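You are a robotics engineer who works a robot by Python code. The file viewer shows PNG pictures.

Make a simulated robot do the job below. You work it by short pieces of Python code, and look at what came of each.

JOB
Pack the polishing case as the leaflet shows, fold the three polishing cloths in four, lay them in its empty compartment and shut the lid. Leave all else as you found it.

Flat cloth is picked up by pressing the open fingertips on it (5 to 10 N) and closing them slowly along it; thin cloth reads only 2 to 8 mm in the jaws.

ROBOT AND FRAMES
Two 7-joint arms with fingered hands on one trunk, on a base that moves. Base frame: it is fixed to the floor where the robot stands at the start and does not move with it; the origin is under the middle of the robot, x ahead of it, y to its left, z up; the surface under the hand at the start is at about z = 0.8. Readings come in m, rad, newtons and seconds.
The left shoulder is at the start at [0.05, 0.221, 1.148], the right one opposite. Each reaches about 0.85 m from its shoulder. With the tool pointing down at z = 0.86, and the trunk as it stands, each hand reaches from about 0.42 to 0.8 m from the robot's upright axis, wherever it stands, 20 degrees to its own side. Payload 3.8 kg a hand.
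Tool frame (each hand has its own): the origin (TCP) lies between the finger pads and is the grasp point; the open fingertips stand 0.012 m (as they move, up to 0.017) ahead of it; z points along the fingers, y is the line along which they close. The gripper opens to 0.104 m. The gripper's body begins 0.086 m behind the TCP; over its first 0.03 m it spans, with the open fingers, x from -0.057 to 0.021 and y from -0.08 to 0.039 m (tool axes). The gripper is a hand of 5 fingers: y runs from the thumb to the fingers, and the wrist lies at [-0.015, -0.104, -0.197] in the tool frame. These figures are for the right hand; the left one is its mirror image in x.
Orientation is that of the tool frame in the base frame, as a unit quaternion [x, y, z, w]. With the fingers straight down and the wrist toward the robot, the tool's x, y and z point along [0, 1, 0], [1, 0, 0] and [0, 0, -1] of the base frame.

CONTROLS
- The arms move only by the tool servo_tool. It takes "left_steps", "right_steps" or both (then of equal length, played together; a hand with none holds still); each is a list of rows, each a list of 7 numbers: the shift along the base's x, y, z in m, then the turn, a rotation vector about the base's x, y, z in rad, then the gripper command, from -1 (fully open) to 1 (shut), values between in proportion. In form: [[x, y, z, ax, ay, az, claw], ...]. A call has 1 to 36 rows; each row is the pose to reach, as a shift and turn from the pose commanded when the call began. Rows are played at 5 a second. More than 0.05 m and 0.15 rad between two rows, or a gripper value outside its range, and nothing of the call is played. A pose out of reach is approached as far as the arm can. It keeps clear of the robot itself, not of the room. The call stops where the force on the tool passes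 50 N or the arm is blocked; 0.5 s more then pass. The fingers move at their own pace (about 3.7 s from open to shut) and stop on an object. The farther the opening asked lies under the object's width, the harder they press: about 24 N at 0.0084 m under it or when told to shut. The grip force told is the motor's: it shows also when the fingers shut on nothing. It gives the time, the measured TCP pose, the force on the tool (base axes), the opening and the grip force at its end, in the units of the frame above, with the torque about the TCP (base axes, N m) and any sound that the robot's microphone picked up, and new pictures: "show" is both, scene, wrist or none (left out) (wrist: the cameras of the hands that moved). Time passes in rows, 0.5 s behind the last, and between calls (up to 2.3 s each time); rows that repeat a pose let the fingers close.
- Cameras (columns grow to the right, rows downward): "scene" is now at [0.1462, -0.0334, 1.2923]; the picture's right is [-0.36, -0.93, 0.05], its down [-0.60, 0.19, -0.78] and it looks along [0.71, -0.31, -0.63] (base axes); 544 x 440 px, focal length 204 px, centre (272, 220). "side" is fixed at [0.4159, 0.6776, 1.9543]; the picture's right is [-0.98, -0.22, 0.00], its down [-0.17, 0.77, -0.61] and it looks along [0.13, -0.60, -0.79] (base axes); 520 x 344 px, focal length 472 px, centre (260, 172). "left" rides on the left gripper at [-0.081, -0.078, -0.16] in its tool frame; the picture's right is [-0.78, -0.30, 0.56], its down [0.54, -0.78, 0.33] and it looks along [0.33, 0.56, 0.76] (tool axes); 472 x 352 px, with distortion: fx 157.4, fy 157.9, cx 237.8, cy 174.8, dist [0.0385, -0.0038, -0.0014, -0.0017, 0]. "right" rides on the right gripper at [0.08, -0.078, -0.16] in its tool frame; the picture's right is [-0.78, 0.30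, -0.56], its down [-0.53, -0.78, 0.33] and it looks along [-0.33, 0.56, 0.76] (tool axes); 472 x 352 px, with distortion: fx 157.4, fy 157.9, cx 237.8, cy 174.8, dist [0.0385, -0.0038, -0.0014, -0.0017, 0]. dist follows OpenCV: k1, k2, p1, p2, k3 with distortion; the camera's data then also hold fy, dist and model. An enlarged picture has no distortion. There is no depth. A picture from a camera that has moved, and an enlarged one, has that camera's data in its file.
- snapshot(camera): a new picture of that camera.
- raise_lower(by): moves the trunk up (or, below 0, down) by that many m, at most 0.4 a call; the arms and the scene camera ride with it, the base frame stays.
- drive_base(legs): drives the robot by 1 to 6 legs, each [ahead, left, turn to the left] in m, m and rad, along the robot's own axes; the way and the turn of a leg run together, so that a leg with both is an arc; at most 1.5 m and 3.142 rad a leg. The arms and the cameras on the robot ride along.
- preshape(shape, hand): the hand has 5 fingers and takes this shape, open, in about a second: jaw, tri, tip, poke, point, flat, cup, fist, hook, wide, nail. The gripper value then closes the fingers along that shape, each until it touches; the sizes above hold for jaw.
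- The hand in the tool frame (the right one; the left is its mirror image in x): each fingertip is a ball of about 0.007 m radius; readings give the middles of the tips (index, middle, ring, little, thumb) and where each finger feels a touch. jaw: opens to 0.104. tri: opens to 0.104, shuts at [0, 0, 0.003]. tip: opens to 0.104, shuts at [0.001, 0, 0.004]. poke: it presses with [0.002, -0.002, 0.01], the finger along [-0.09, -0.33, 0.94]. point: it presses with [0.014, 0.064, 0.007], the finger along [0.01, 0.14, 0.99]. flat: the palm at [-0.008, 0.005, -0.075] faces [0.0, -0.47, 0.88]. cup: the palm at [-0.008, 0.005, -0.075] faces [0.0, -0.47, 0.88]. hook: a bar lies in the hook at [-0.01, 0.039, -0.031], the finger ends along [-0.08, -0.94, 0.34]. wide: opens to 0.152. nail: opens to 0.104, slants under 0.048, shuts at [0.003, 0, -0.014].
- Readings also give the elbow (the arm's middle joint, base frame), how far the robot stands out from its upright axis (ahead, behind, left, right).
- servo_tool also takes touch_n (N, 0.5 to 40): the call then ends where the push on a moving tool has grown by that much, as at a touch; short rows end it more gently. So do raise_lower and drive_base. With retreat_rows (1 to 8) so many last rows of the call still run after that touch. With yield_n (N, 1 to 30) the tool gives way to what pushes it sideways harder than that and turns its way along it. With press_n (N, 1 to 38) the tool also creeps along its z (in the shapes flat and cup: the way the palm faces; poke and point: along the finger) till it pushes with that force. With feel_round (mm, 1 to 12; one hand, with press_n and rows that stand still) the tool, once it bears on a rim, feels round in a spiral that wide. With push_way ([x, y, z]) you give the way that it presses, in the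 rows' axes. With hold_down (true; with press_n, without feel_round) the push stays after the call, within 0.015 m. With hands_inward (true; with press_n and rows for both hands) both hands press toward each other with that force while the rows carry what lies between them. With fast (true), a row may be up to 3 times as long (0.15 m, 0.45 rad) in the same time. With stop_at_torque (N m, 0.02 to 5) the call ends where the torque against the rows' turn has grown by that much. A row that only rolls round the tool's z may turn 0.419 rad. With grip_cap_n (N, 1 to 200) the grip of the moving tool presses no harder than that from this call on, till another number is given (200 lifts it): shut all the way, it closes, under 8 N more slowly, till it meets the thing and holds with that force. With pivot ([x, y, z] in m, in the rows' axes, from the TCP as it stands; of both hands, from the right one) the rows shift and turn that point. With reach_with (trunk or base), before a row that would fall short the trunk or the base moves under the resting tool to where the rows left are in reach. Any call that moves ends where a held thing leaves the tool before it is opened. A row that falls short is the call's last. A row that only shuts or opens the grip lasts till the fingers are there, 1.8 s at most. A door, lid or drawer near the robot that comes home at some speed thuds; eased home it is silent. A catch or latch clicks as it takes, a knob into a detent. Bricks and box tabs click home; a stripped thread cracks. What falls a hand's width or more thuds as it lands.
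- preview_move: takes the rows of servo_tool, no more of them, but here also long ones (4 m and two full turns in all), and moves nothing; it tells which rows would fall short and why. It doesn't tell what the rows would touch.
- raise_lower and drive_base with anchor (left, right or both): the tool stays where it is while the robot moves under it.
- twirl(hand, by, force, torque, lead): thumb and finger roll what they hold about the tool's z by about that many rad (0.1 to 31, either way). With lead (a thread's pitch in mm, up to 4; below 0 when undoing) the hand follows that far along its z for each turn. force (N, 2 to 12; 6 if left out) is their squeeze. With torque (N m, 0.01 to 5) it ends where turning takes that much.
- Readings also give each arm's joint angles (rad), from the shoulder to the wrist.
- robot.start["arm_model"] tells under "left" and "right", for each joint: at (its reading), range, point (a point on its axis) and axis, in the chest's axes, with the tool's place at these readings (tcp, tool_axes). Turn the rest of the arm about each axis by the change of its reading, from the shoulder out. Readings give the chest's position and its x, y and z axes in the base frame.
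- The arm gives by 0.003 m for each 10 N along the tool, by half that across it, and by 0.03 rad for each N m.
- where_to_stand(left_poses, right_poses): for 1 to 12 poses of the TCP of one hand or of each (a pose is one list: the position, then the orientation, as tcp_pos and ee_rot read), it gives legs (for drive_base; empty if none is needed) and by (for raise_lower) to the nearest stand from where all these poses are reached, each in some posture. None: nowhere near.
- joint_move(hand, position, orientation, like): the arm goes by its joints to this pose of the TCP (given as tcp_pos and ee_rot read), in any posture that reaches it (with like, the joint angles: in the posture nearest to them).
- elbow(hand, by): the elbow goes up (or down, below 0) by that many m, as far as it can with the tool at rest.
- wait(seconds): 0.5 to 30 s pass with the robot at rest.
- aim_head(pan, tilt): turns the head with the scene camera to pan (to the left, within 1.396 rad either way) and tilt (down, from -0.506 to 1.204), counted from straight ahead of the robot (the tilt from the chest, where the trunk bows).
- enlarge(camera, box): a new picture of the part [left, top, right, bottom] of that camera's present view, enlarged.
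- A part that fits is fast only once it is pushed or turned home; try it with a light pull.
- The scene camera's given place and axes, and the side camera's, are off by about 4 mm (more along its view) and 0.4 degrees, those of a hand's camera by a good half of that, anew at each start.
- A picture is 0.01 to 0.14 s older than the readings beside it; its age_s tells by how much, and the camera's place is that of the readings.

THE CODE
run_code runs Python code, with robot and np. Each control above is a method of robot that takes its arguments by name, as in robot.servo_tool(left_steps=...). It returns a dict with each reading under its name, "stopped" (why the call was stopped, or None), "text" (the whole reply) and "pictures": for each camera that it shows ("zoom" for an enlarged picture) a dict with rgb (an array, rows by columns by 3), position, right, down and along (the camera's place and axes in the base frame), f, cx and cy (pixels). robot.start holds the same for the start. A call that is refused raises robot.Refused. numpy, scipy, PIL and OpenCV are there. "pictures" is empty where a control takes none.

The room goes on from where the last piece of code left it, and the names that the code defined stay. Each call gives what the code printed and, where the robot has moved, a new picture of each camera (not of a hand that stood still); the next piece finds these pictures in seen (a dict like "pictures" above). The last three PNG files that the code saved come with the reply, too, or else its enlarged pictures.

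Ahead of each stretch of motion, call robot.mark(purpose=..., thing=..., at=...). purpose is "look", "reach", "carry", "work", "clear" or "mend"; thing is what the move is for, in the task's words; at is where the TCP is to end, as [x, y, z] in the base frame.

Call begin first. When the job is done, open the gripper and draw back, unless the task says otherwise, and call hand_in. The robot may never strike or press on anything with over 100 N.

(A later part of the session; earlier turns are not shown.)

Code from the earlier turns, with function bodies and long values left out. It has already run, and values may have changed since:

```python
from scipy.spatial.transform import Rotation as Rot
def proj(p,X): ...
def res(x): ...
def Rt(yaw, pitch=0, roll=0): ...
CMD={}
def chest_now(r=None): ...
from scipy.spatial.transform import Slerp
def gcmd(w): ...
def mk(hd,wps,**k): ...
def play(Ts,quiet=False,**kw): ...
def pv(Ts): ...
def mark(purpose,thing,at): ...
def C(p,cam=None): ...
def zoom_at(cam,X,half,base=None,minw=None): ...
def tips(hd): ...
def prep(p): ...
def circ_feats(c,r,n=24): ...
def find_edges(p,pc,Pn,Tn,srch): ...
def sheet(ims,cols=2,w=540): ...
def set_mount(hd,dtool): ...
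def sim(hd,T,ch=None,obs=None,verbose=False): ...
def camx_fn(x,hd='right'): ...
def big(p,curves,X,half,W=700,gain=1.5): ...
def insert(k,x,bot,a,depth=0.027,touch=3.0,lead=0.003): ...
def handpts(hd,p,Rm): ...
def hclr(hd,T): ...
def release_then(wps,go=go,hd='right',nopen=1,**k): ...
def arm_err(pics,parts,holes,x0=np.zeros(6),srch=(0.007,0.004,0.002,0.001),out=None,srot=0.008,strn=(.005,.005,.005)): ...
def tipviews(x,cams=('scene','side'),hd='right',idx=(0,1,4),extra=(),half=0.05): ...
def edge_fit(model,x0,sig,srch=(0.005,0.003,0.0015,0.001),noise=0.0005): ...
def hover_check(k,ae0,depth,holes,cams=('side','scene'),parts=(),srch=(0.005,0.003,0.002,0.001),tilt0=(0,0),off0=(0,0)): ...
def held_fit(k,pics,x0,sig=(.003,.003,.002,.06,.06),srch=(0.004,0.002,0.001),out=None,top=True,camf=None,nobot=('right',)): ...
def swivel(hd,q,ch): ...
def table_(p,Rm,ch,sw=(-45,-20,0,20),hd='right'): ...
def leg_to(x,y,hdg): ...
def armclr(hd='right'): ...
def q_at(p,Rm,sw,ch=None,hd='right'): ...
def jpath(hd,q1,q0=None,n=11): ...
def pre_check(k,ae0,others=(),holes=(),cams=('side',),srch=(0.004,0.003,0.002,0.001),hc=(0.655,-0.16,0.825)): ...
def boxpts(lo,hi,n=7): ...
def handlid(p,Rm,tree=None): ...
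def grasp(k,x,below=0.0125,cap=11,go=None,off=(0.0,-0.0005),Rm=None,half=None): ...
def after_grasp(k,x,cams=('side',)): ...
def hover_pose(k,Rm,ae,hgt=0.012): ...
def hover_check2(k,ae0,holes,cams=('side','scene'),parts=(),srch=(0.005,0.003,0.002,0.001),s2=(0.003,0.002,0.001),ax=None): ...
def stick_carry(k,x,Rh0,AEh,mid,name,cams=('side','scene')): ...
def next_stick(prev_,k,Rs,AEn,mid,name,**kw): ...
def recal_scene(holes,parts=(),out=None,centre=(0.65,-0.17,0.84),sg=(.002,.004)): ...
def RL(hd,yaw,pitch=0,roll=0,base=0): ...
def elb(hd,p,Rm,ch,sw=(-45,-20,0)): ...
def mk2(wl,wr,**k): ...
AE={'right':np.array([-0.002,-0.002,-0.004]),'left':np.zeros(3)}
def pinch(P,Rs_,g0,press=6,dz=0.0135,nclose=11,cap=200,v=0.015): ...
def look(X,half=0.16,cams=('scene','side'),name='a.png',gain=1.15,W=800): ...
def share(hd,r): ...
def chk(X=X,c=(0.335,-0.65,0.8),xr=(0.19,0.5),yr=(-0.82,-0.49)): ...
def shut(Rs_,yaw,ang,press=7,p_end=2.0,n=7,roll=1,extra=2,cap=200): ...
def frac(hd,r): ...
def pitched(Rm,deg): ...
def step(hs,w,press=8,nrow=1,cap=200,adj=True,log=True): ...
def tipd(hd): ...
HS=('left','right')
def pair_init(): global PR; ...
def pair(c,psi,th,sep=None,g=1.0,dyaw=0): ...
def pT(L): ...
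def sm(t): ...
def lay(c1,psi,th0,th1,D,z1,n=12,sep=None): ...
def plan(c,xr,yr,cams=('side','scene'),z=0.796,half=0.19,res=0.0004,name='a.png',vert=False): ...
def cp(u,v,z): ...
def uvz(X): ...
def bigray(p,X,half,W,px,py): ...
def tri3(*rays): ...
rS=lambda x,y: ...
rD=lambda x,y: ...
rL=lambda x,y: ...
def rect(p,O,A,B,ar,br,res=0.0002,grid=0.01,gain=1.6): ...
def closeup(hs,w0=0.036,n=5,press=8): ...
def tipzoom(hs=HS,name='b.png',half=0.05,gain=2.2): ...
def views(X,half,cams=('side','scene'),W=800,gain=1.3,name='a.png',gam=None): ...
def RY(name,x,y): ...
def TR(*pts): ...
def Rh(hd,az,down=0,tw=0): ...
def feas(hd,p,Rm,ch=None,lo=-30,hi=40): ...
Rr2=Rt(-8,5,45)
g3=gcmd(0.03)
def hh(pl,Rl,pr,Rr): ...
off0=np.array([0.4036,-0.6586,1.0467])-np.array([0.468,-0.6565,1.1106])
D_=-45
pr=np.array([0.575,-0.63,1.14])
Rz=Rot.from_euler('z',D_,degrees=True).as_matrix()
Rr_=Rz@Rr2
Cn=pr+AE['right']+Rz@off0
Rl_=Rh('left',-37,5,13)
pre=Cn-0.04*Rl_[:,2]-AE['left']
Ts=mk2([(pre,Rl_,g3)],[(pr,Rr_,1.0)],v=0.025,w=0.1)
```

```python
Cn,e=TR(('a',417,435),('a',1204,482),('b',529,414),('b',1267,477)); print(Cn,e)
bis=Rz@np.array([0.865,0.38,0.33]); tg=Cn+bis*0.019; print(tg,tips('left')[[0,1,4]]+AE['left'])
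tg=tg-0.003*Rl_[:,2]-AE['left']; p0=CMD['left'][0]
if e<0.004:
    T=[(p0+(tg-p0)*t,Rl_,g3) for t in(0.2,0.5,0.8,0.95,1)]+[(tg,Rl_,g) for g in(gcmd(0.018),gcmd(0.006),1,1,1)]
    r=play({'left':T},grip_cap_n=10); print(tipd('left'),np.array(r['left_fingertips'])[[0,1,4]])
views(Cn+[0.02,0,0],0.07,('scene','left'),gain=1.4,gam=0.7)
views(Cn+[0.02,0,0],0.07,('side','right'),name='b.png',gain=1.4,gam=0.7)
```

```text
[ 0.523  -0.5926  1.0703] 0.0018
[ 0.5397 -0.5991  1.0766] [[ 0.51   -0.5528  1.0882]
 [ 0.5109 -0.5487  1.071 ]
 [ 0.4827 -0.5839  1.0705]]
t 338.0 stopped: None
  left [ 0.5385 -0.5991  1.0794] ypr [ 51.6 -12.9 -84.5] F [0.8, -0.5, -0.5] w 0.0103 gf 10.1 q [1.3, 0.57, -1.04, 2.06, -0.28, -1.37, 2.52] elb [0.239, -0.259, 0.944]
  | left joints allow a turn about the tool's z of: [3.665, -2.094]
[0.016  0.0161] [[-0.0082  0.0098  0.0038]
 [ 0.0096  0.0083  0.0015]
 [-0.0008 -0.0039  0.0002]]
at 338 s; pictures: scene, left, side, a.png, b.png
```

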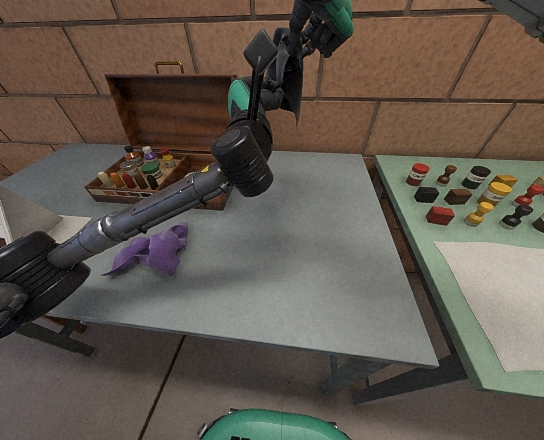

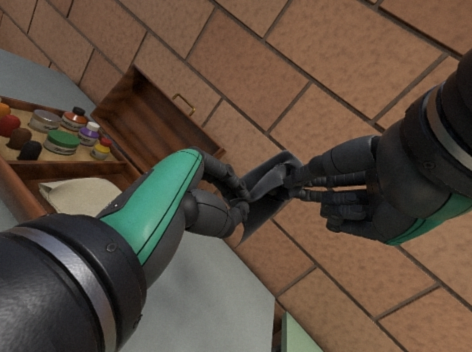

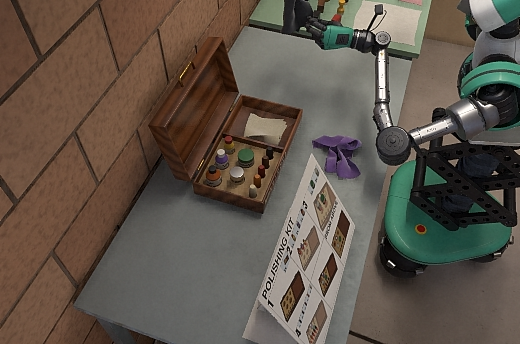

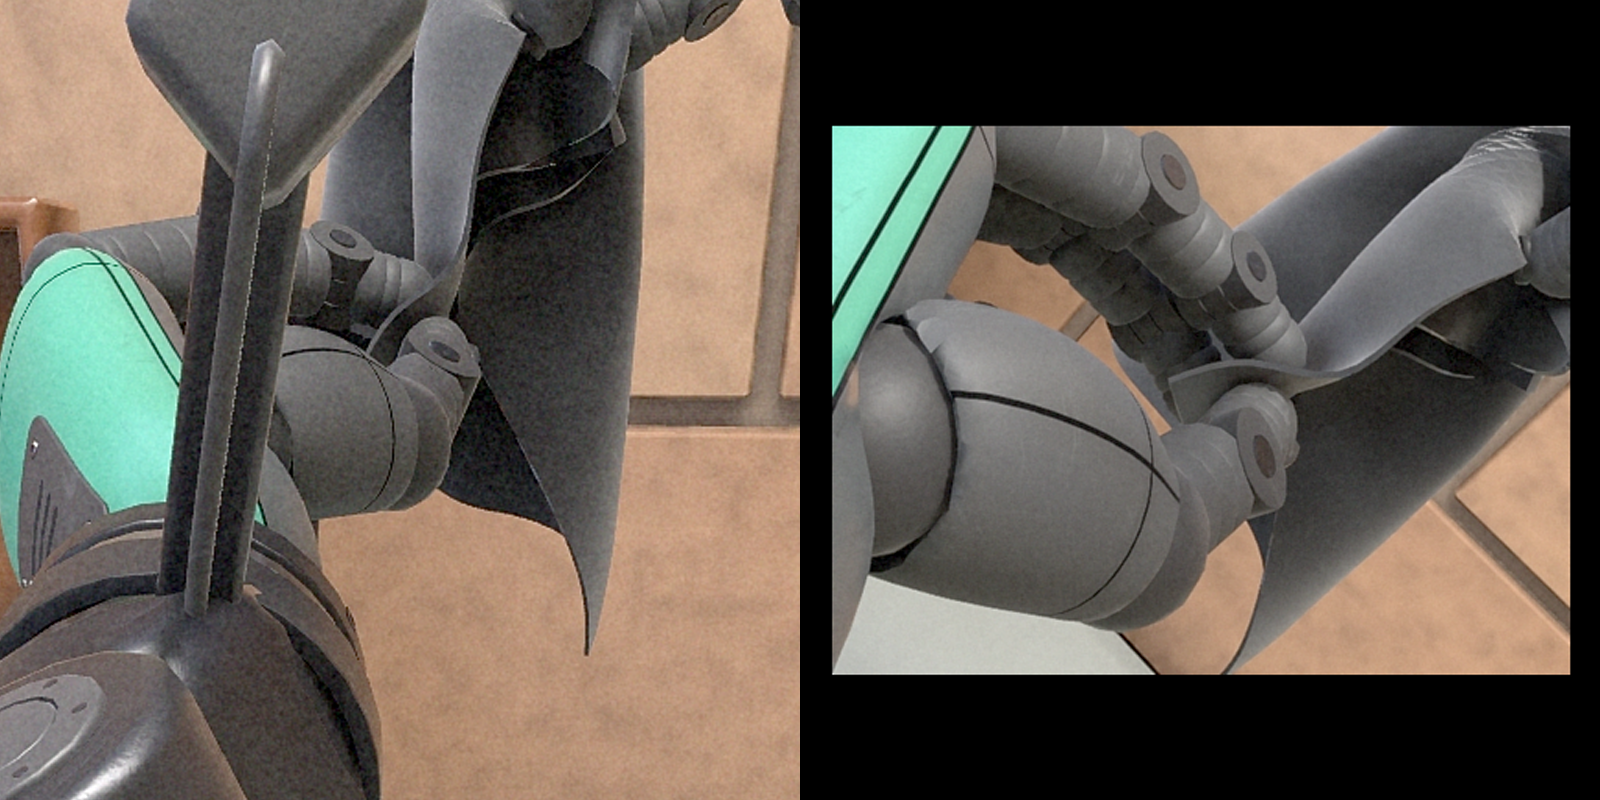

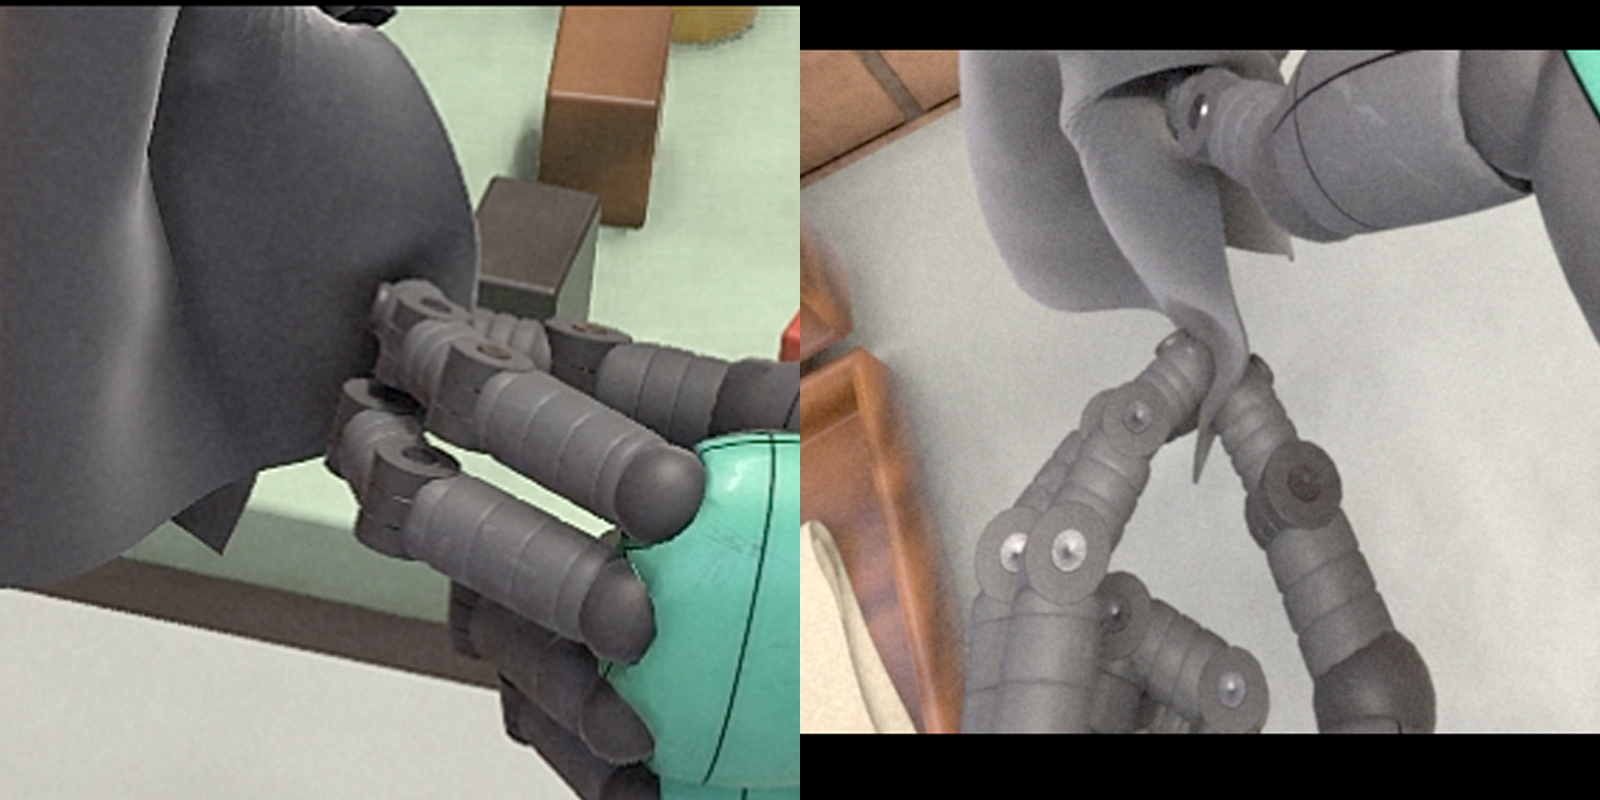

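```python
pl=CMD['left'][0]+[-0.01,0,0.06]; pr=CMD['right'][0]+[-0.01,0,0.06]; g4=gcmd(0.036)
Ts=mk2([(pl,Rl_,1.0)],[(pr,Rr_,1.0)],v=0.025)
sv0={hd:list(CMD[hd]) for hd in HS}; CMD['left']=[pl,Rl_,1.0]; CMD['right']=[pr,Rr_,g4]
RLh=Rt(-5,22,-28); plh=np.array([0.50,-0.56,1.165])
T2=mk2([(pl+[0,0.01,0.005],Rl_,1.0),(pl+[-0.01,0.035,0.02],Slerp([0,1],Rot.from_matrix([Rl_,RLh]))(0.35).as_matrix(),1.0),(plh,RLh,1.0)],
       [(pr-Rr_[:,2]*0.035+[0,-0.01,0],Rr_,g4),(np.array([0.53,-0.74,1.17]),Rt(-30,3,50),g4),(np.array([0.49,-0.75,1.02]),Rt(-8,0,58),g4)],v=0.03)
for hd in HS: CMD[hd]=sv0[hd]
Ts['left']+=[(pl,Rl_,1.0)]*3+T2['left']; Ts['right']+=[(pr,Rr_,g4)]*3+T2['right']
print(len(Ts['left']),pv(Ts),min(hh(a[0],a[1],b[0],b[1]) for a,b in zip(Ts['left'],Ts['right'])))
mark('mend','grey polishing cloth',plh)
r=play(Ts); print(tipd('left'),armclr('right'),armclr('left'))
views((0.50,-0.57,0.99),0.18,('scene','side'),gain=1.3,gam=0.7)
views((0.50,-0.57,0.97),0.13,('left','right'),name='b.png',gain=1.3,gam=0.7)
```

```text
21 every row is in reach 0.02909800002141186
t 343.3 stopped: None
  left [ 0.5015 -0.5605  1.1653] ypr [ -4.9 -21.8 -27.6] F [0.6, -0.2, -0.5] w 0.0067 gf 10.4 q [1.82, 0.76, -0.89, 1.83, 1.11, -1.29, 1.07] elb [0.238, -0.2101, 1.078]
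  right [ 0.4906 -0.7506  1.0197] ypr [-8.5  0.2 58.1] F [-1.3, -0.3, -0.5] w 0.0362 gf 0.1 q [1.43, 1.06, -0.95, 1.86, 1.54, -0.76, 1.13] elb [0.0928, -1.071, 1.0131]
  | left joints allow a turn about the tool's z of: [2.443, -2.269]
  | right joints allow a turn about the tool's z of: [2.443, -2.443]
[0.0148 0.0153] swivel -18 leaf 0.696 lid 0.415 swivel -24 leaf 0.166 lid 0.299
at 347 s; pictures: scene, right, left, side, a.png, b.png
```

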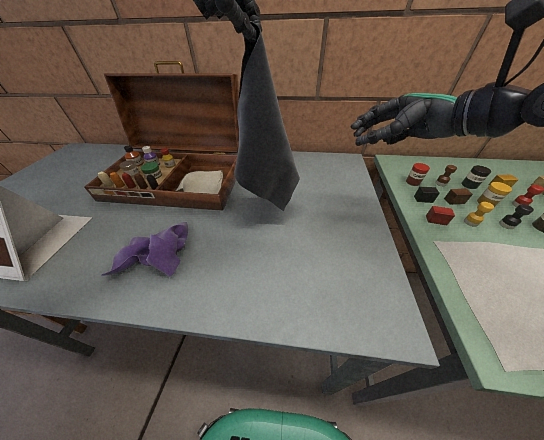

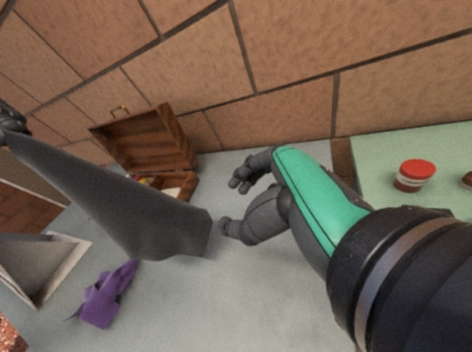

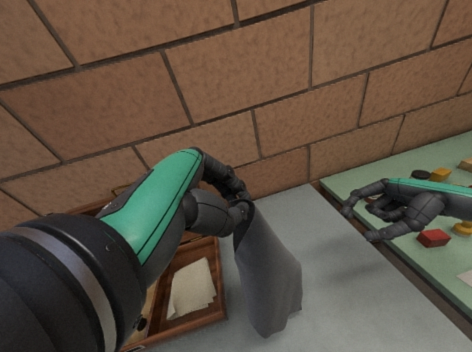

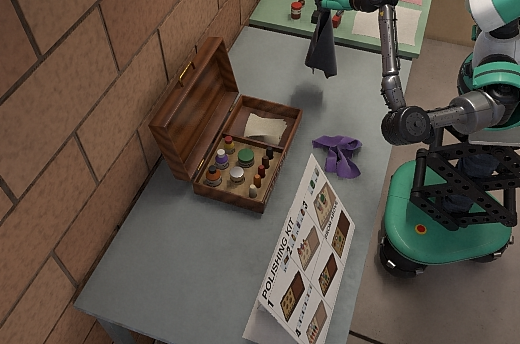

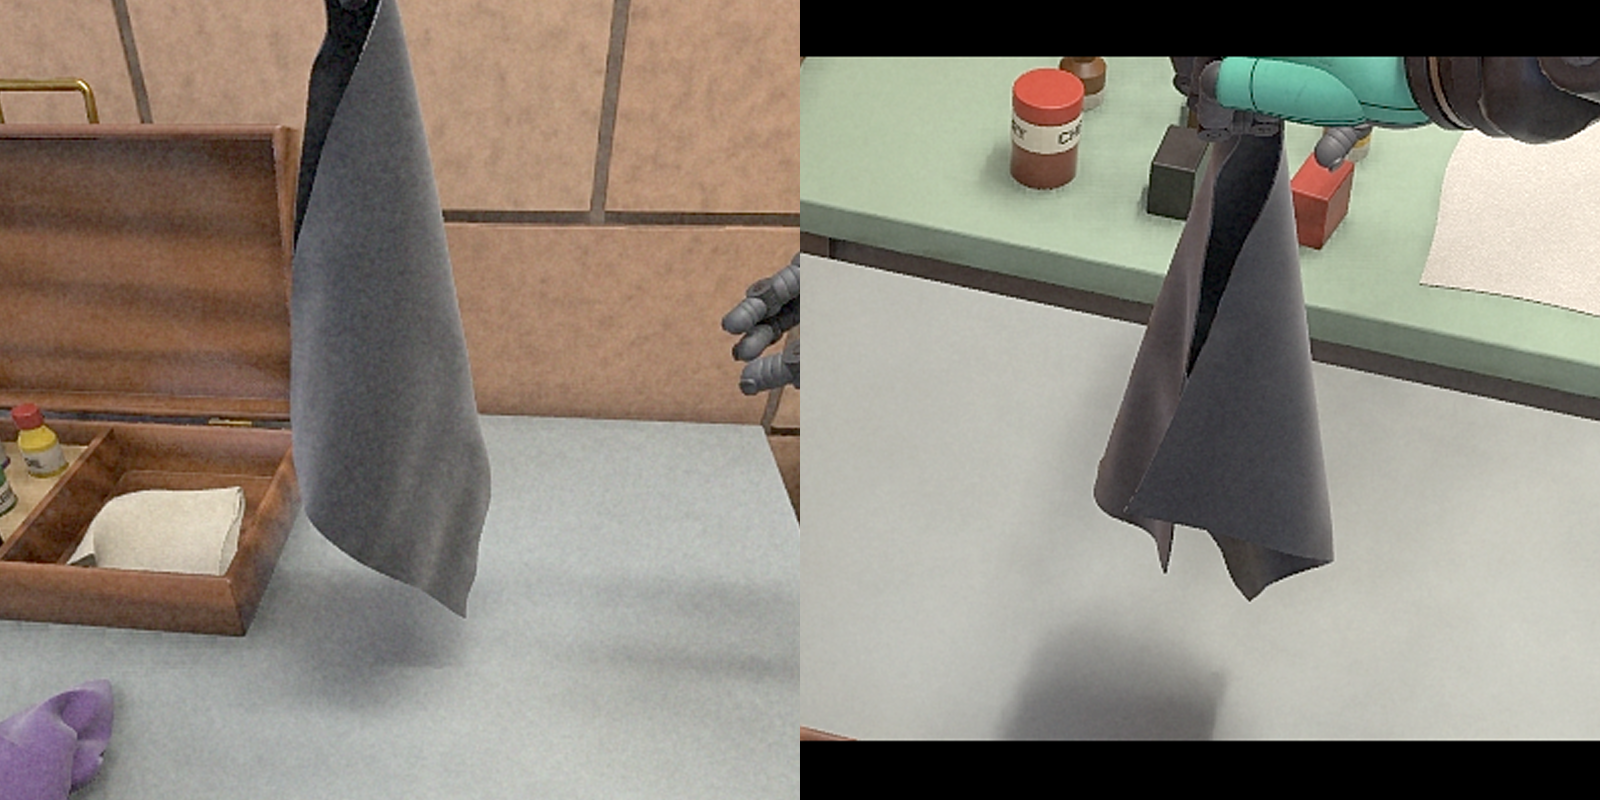

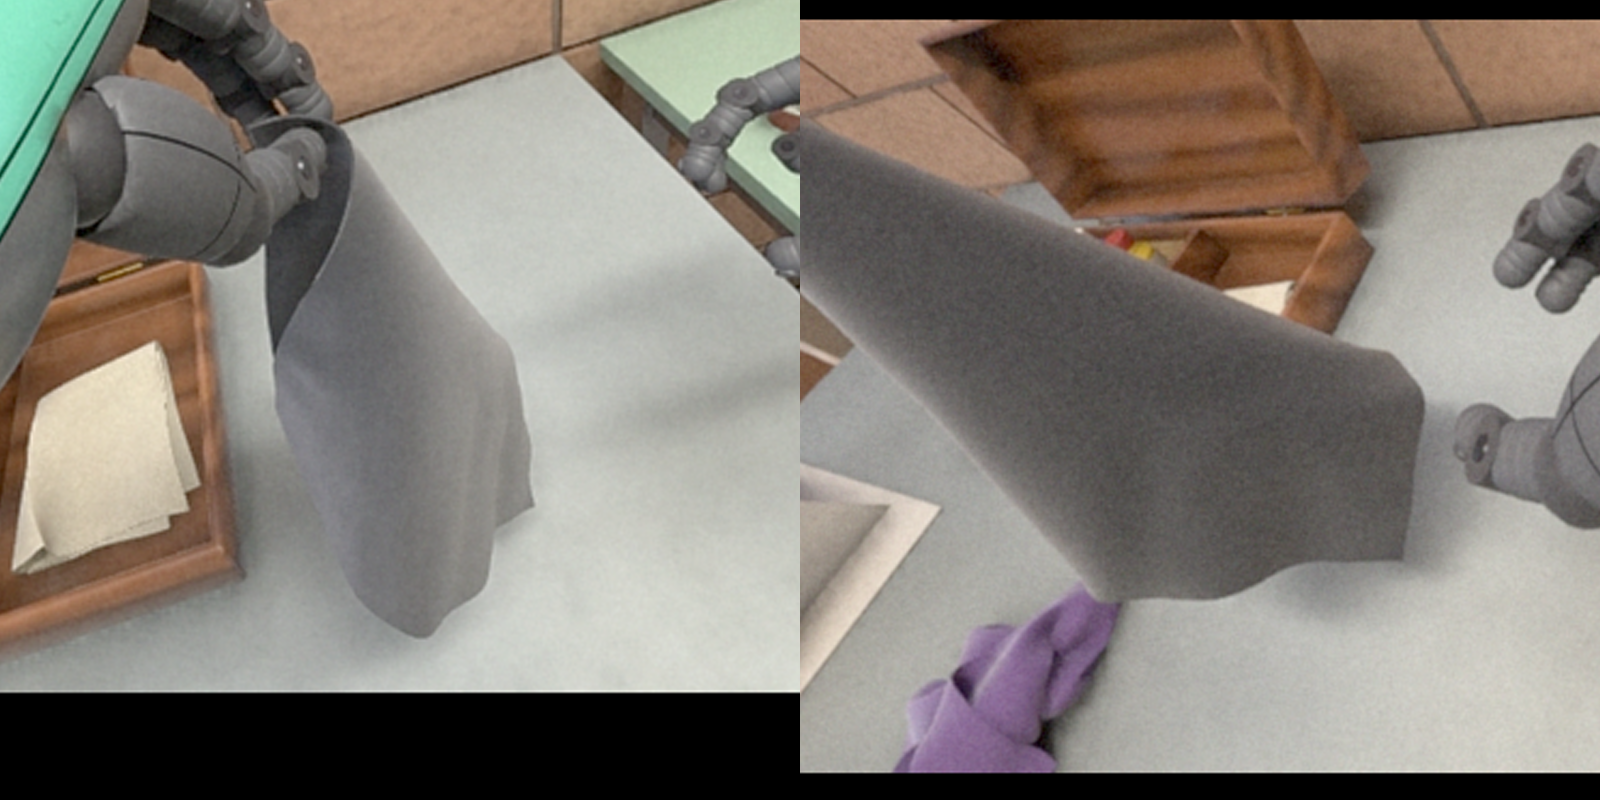

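```python
apex=tips('left')[[0,1,4]].mean(0)+AE['left']; print(apex)
def onsphere(pt,c,R_):
    o,d=RY(*pt); b=(c-o)@d; q=b*b-((c-o)@(c-o)-R_*R_); return [(o+d*(b+s*np.sqrt(q))).round(4) for s in(-1,1)] if q>0 else None
print('lowest',TR(('a',466,617),('a',1250,601),('b',534,505),('b',1402,560)))
for R_ in(0.232,0.24): print('a',onsphere(('a',1128,508),apex,R_),'b',onsphere(('a',1165,573),apex,R_))
views((0.53,-0.55,0.92),0.075,('side','scene'),gain=1.6,gam=0.6)
views((0.51,-0.55,1.07),0.11,('side','left'),name='b.png',gain=1.6,gam=0.6)
```

```text
[ 0.5052 -0.56    1.1616]
lowest (array([ 0.4694, -0.6135,  0.8463]), np.float64(0.0103))
a [array([ 0.5068, -0.3328,  1.1148]), array([ 0.5272, -0.5565,  0.9306])] b [array([ 0.49  , -0.346 ,  1.0734]), array([ 0.5019, -0.5074,  0.9356])]
a [array([ 0.5059, -0.3232,  1.1227]), array([ 0.5281, -0.5661,  0.9227])] b [array([ 0.4891, -0.3334,  1.084 ]), array([ 0.5028, -0.52  ,  0.9249])]
at 350 s; pictures: a.png, b.png
```

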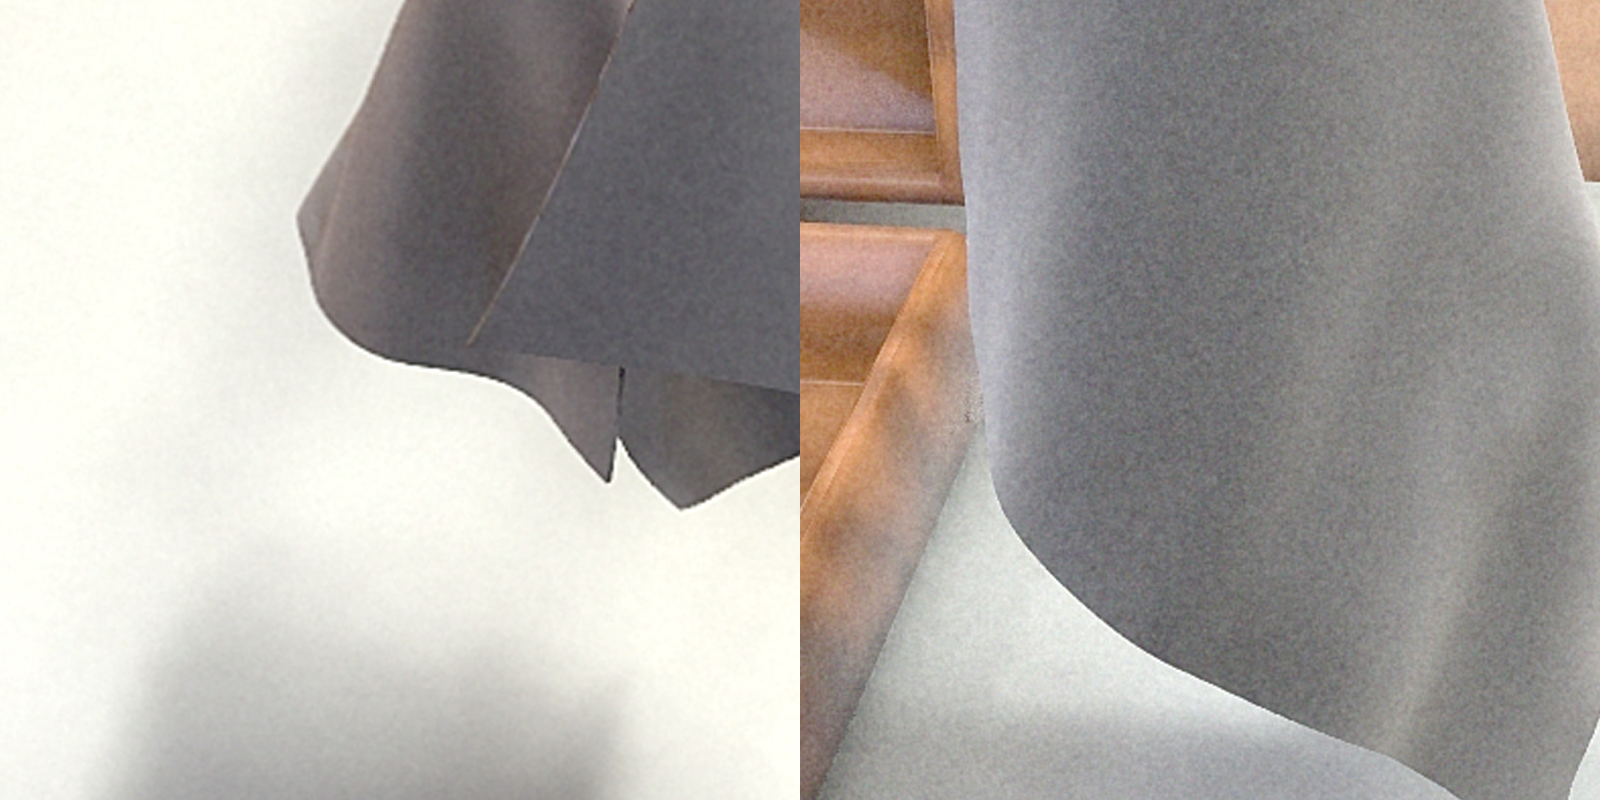

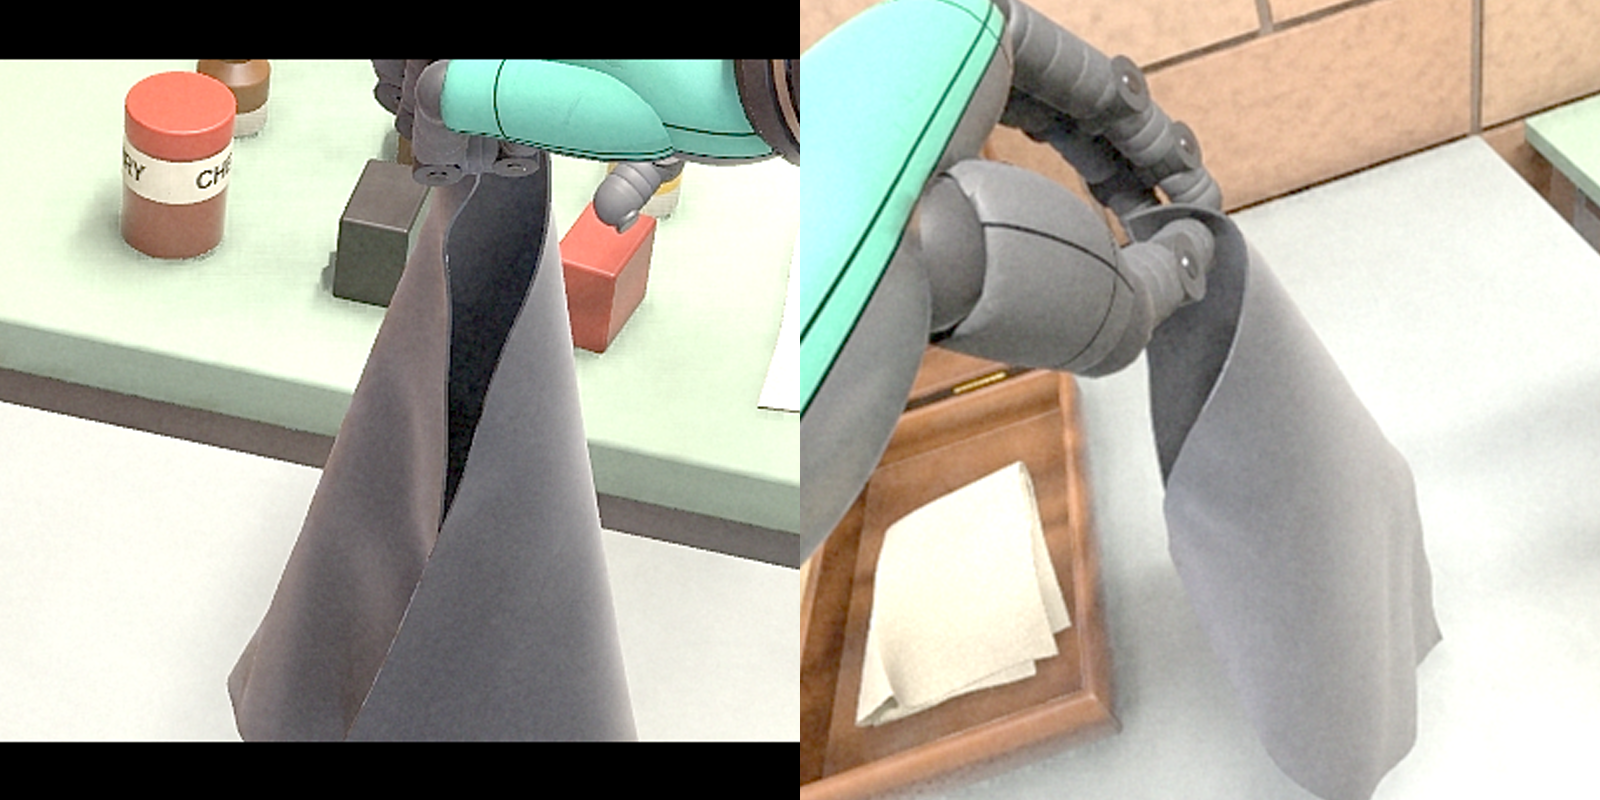

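```python
RLh2=Rt(-85,22,-28); plh2=np.array([0.47,-0.57,1.18])
T=mk('left',[(plh2,RLh2,1.0)],w=0.10); print(len(T),pv({'left':T}),feas('left',plh2,RLh2))
mark('mend','grey polishing cloth',plh2)
r=play({'left':T}); print(tipd('left'),armclr('left'))
```

```text
18 every row is in reach m0.23 at sw -13 (-74..55) q[2.2, 0.3, -1.4, 0.5, 2.6, -1.8, -0.7]
t 353.5 stopped: None
  left [ 0.4702 -0.5711  1.1797] ypr [-84.8 -22.1 -27.9] F [0.3, -0.6, 0.1] w 0.0065 gf 10.1 q [2.0, 0.22, -0.67, 0.53, 2.01, -1.88, -0.56] elb [0.2788, -0.3549, 1.133]
  | left joints allow a turn about the tool's z of: [0.0, -2.094]
[0.014  0.0151] swivel -51 leaf 0.262 lid 0.268
at 354 s; pictures: scene, left, side
```

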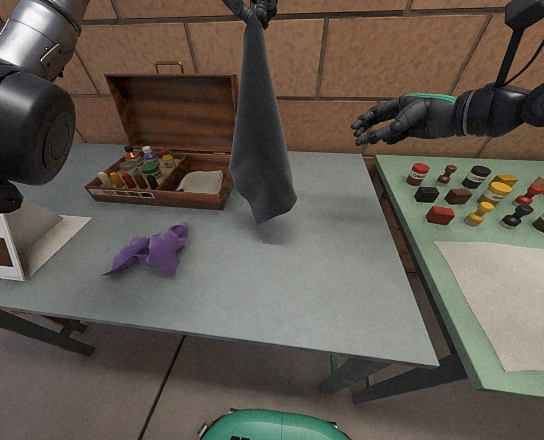

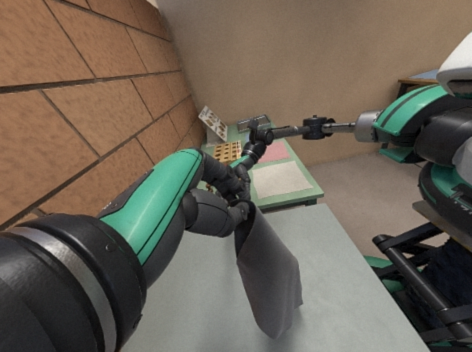

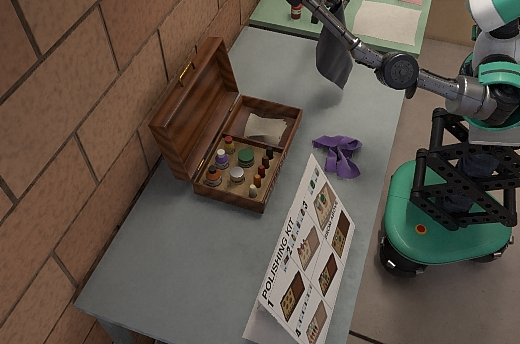

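```python
views((0.47,-0.58,0.95),0.09,('scene','side'),gain=1.4,gam=0.65)
views((0.47,-0.58,0.95),0.08,('left','right'),name='b.png',gain=1.4,gam=0.65)
```

```text
at 354 s; pictures: a.png, b.png
```

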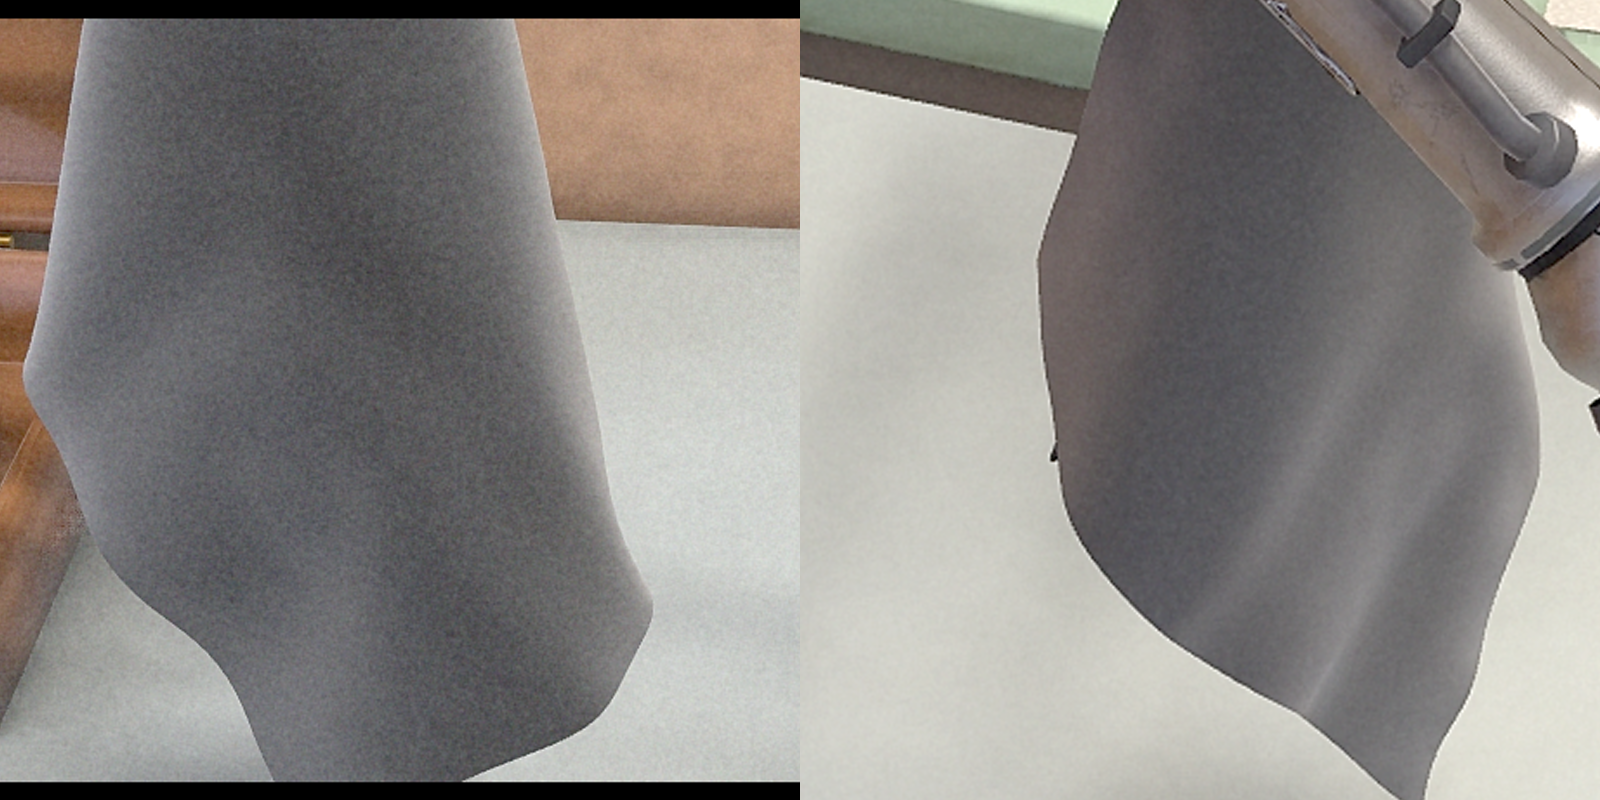

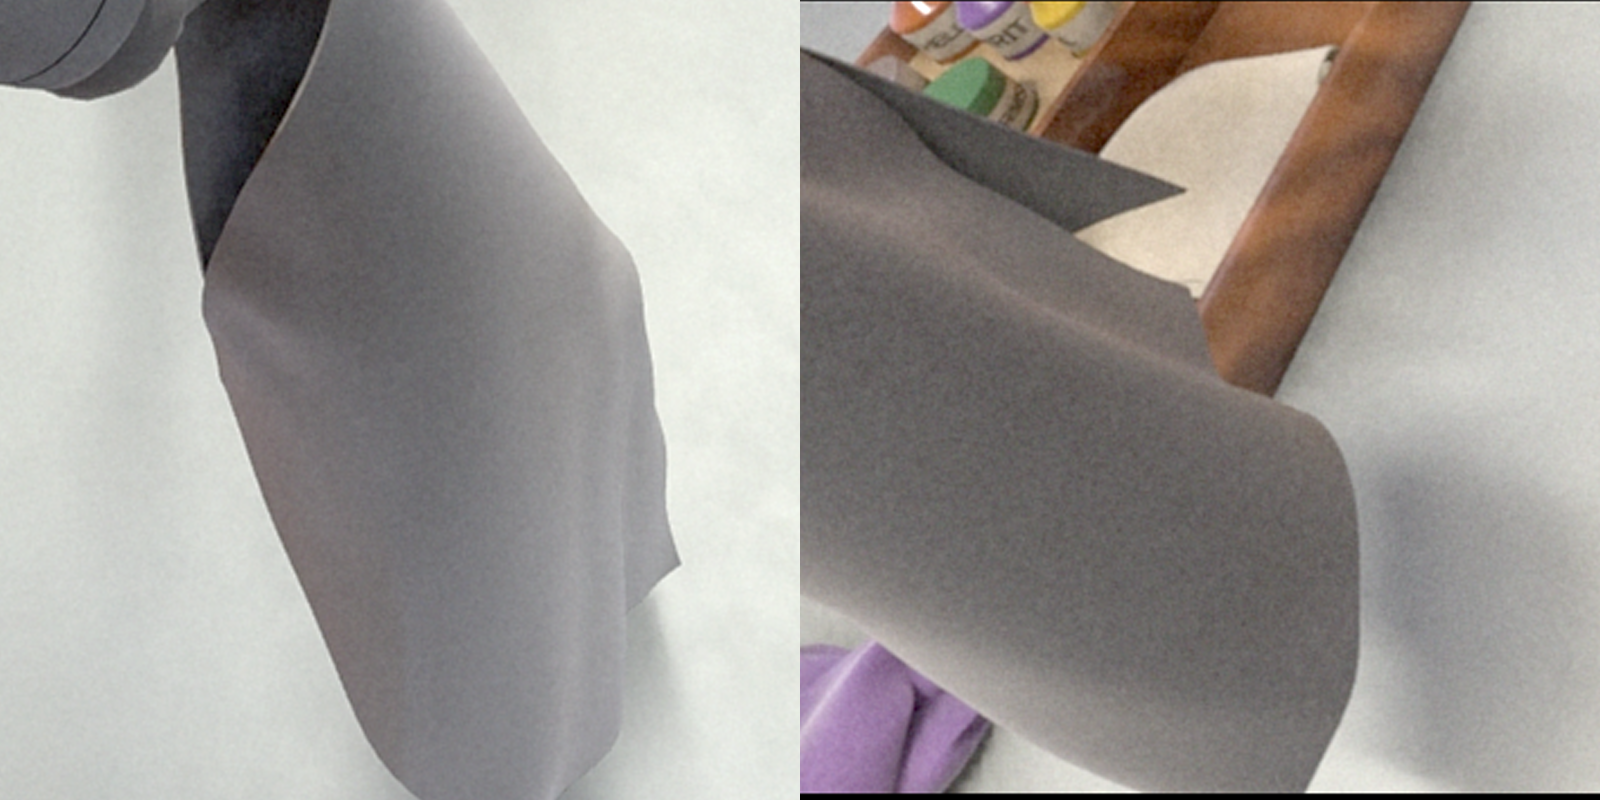

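```python
apex2=tips('left')[[0,1,4]].mean(0)+AE['left']
X0=np.array((0.53,-0.55,0.92)); z0=zoom_at('side',X0,0.075)
Rz=Rot.from_euler('z',-80,degrees=True).as_matrix()
def old(px,py):
    o,d=bigray(z0,X0,0.075,800,px,py); return apex2+Rz@(o-apex),Rz@d
Ca,e=tri3(old(471,344),RY('b',1187,190)); print(Ca,e,np.linalg.norm(Ca-apex2),apex2)
print(onsphere(('b',1187,190),apex2,0.235))
# points on its two edges: bottom edge and side edge, by closest rays
def edgematch(oldpts,newpts):
    best=[]
    for q in newpts:
        r2=RY('b',*q); c=[tri3(old(*(np.array(oldpts[0])*(1-t)+np.array(oldpts[1])*t)),r2) for t in np.linspace(0,1,60)]
        i=np.argmin([k[1] for k in c]); best.append((c[i][0].round(4),round(c[i][1],4),i))
    return best
print('bottom',edgematch(((471,344),(800,392)),((1150,204),(1110,219),(1075,232))))
print('side',edgematch(((471,344),(635,0)),((1100,157),(1000,122),(900,87))))
print('inner bulge',tri3(old(297,215),RY('b',1335,440)),tri3(old(330,330),RY('b',1190,290)))
print(tips('right')[[0,1,4]]+AE['right'])
```

```text
[ 0.5138 -0.5757  0.9783] 0.0002958204525025557 0.20295248159751064 [ 0.4696 -0.574   1.1764]
[array([ 0.4132, -0.8002,  1.1469]), array([ 0.5295, -0.5399,  0.9517])]
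bottom [(array([ 0.5106, -0.5629,  0.9773]), np.float64(0.0001), np.int64(13)), (array([ 0.5071, -0.5497,  0.9764]), np.float64(0.0), np.int64(26)), (array([ 0.504 , -0.5377,  0.9756]), np.float64(0.0), np.int64(38))]
side [(array([ 0.5108, -0.5698,  1.0009]), np.float64(0.0002), np.int64(17)), (array([ 0.5072, -0.5638,  1.0239]), np.float64(0.0001), np.int64(35)), (array([ 0.5037, -0.5584,  1.0447]), np.float64(0.0002), np.int64(52))]
inner bulge (array([ 0.4612, -0.6281,  0.9518]), np.float64(0.001131722402804359)) (array([ 0.4951, -0.5985,  0.9695]), np.float64(0.012747449405389182))
[[ 0.5143 -0.7488  1.0204]
 [ 0.5129 -0.7576  1.0066]
 [ 0.4631 -0.7462  1.0147]]
at 354 s; pictures: 1095_zoom.png
```

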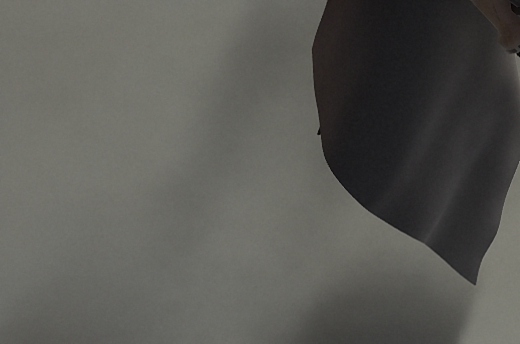

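```python
print(proj(C(zoom_at('side',(0.47,-0.58,0.95),0.09)),Ca))
eb=np.array([-0.26,0.96,-0.07]); es=np.array([-0.15,0.26,0.95]); nn=np.cross(eb,es); nn/=np.linalg.norm(nn)
tg=Ca+0.014*eb+0.014*es; Rr=Rt(33,0,86); g5=gcmd(0.026)
pre=tg-eb*0.05+nn*0.009-AE['right']-0.003*Rr[:,2]
print(tg,nn,pre,elb('right',pre,Rr,chest_now(),(-45,-25,-10)))
T=mk('right',[(pre+[0.005,-0.05,0.01],Rt(20,0,77),g5),(pre,Rr,g5)],v=0.03,w=0.1); print(len(T),pv({'right':T}))
mark('mend','grey polishing cloth',tg)
r=play({'right':T}); print(armclr('right'),tips('right')[[0,1,4]]+AE['right'])
views(Ca+[0,-0.01,0.005],0.06,('scene','right'),gain=1.4,gam=0.65)
views(Ca+[0,-0.01,0.005],0.06,('side','left'),name='b.png',gain=1.4,gam=0.65)
```

```text
[[186.107 124.261]]
[ 0.508  -0.5587  0.9906] [0.9607 0.266  0.0789] [ 0.5333 -0.6048  0.999 ] -45: m0.60 e[0.23, -0.88, 0.97] | -25: m0.25 e[0.23, -0.9, 1.0] | -10: m0.03 e[0.23, -0.9, 1.01]
12 every row is in reach
t 357.2 stopped: None
  right [ 0.5333 -0.6043  0.9988] ypr [33.1  0.1 85.9] F [-2.1, -0.7, -0.4] w 0.0267 gf 0.1 q [1.44, 0.2, -0.76, 0.73, 2.25, -1.29, 0.12] elb [0.229, -0.8779, 0.972]
  | right joints allow a turn about the tool's z of: [0.873, -0.349]
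swivel -46 leaf 0.551 lid 0.228 [[ 0.545  -0.5905  1.0037]
 [ 0.5465 -0.5927  0.9852]
 [ 0.5116 -0.6158  0.9938]]
at 357 s; pictures: scene, right, side, a.png, b.png
```

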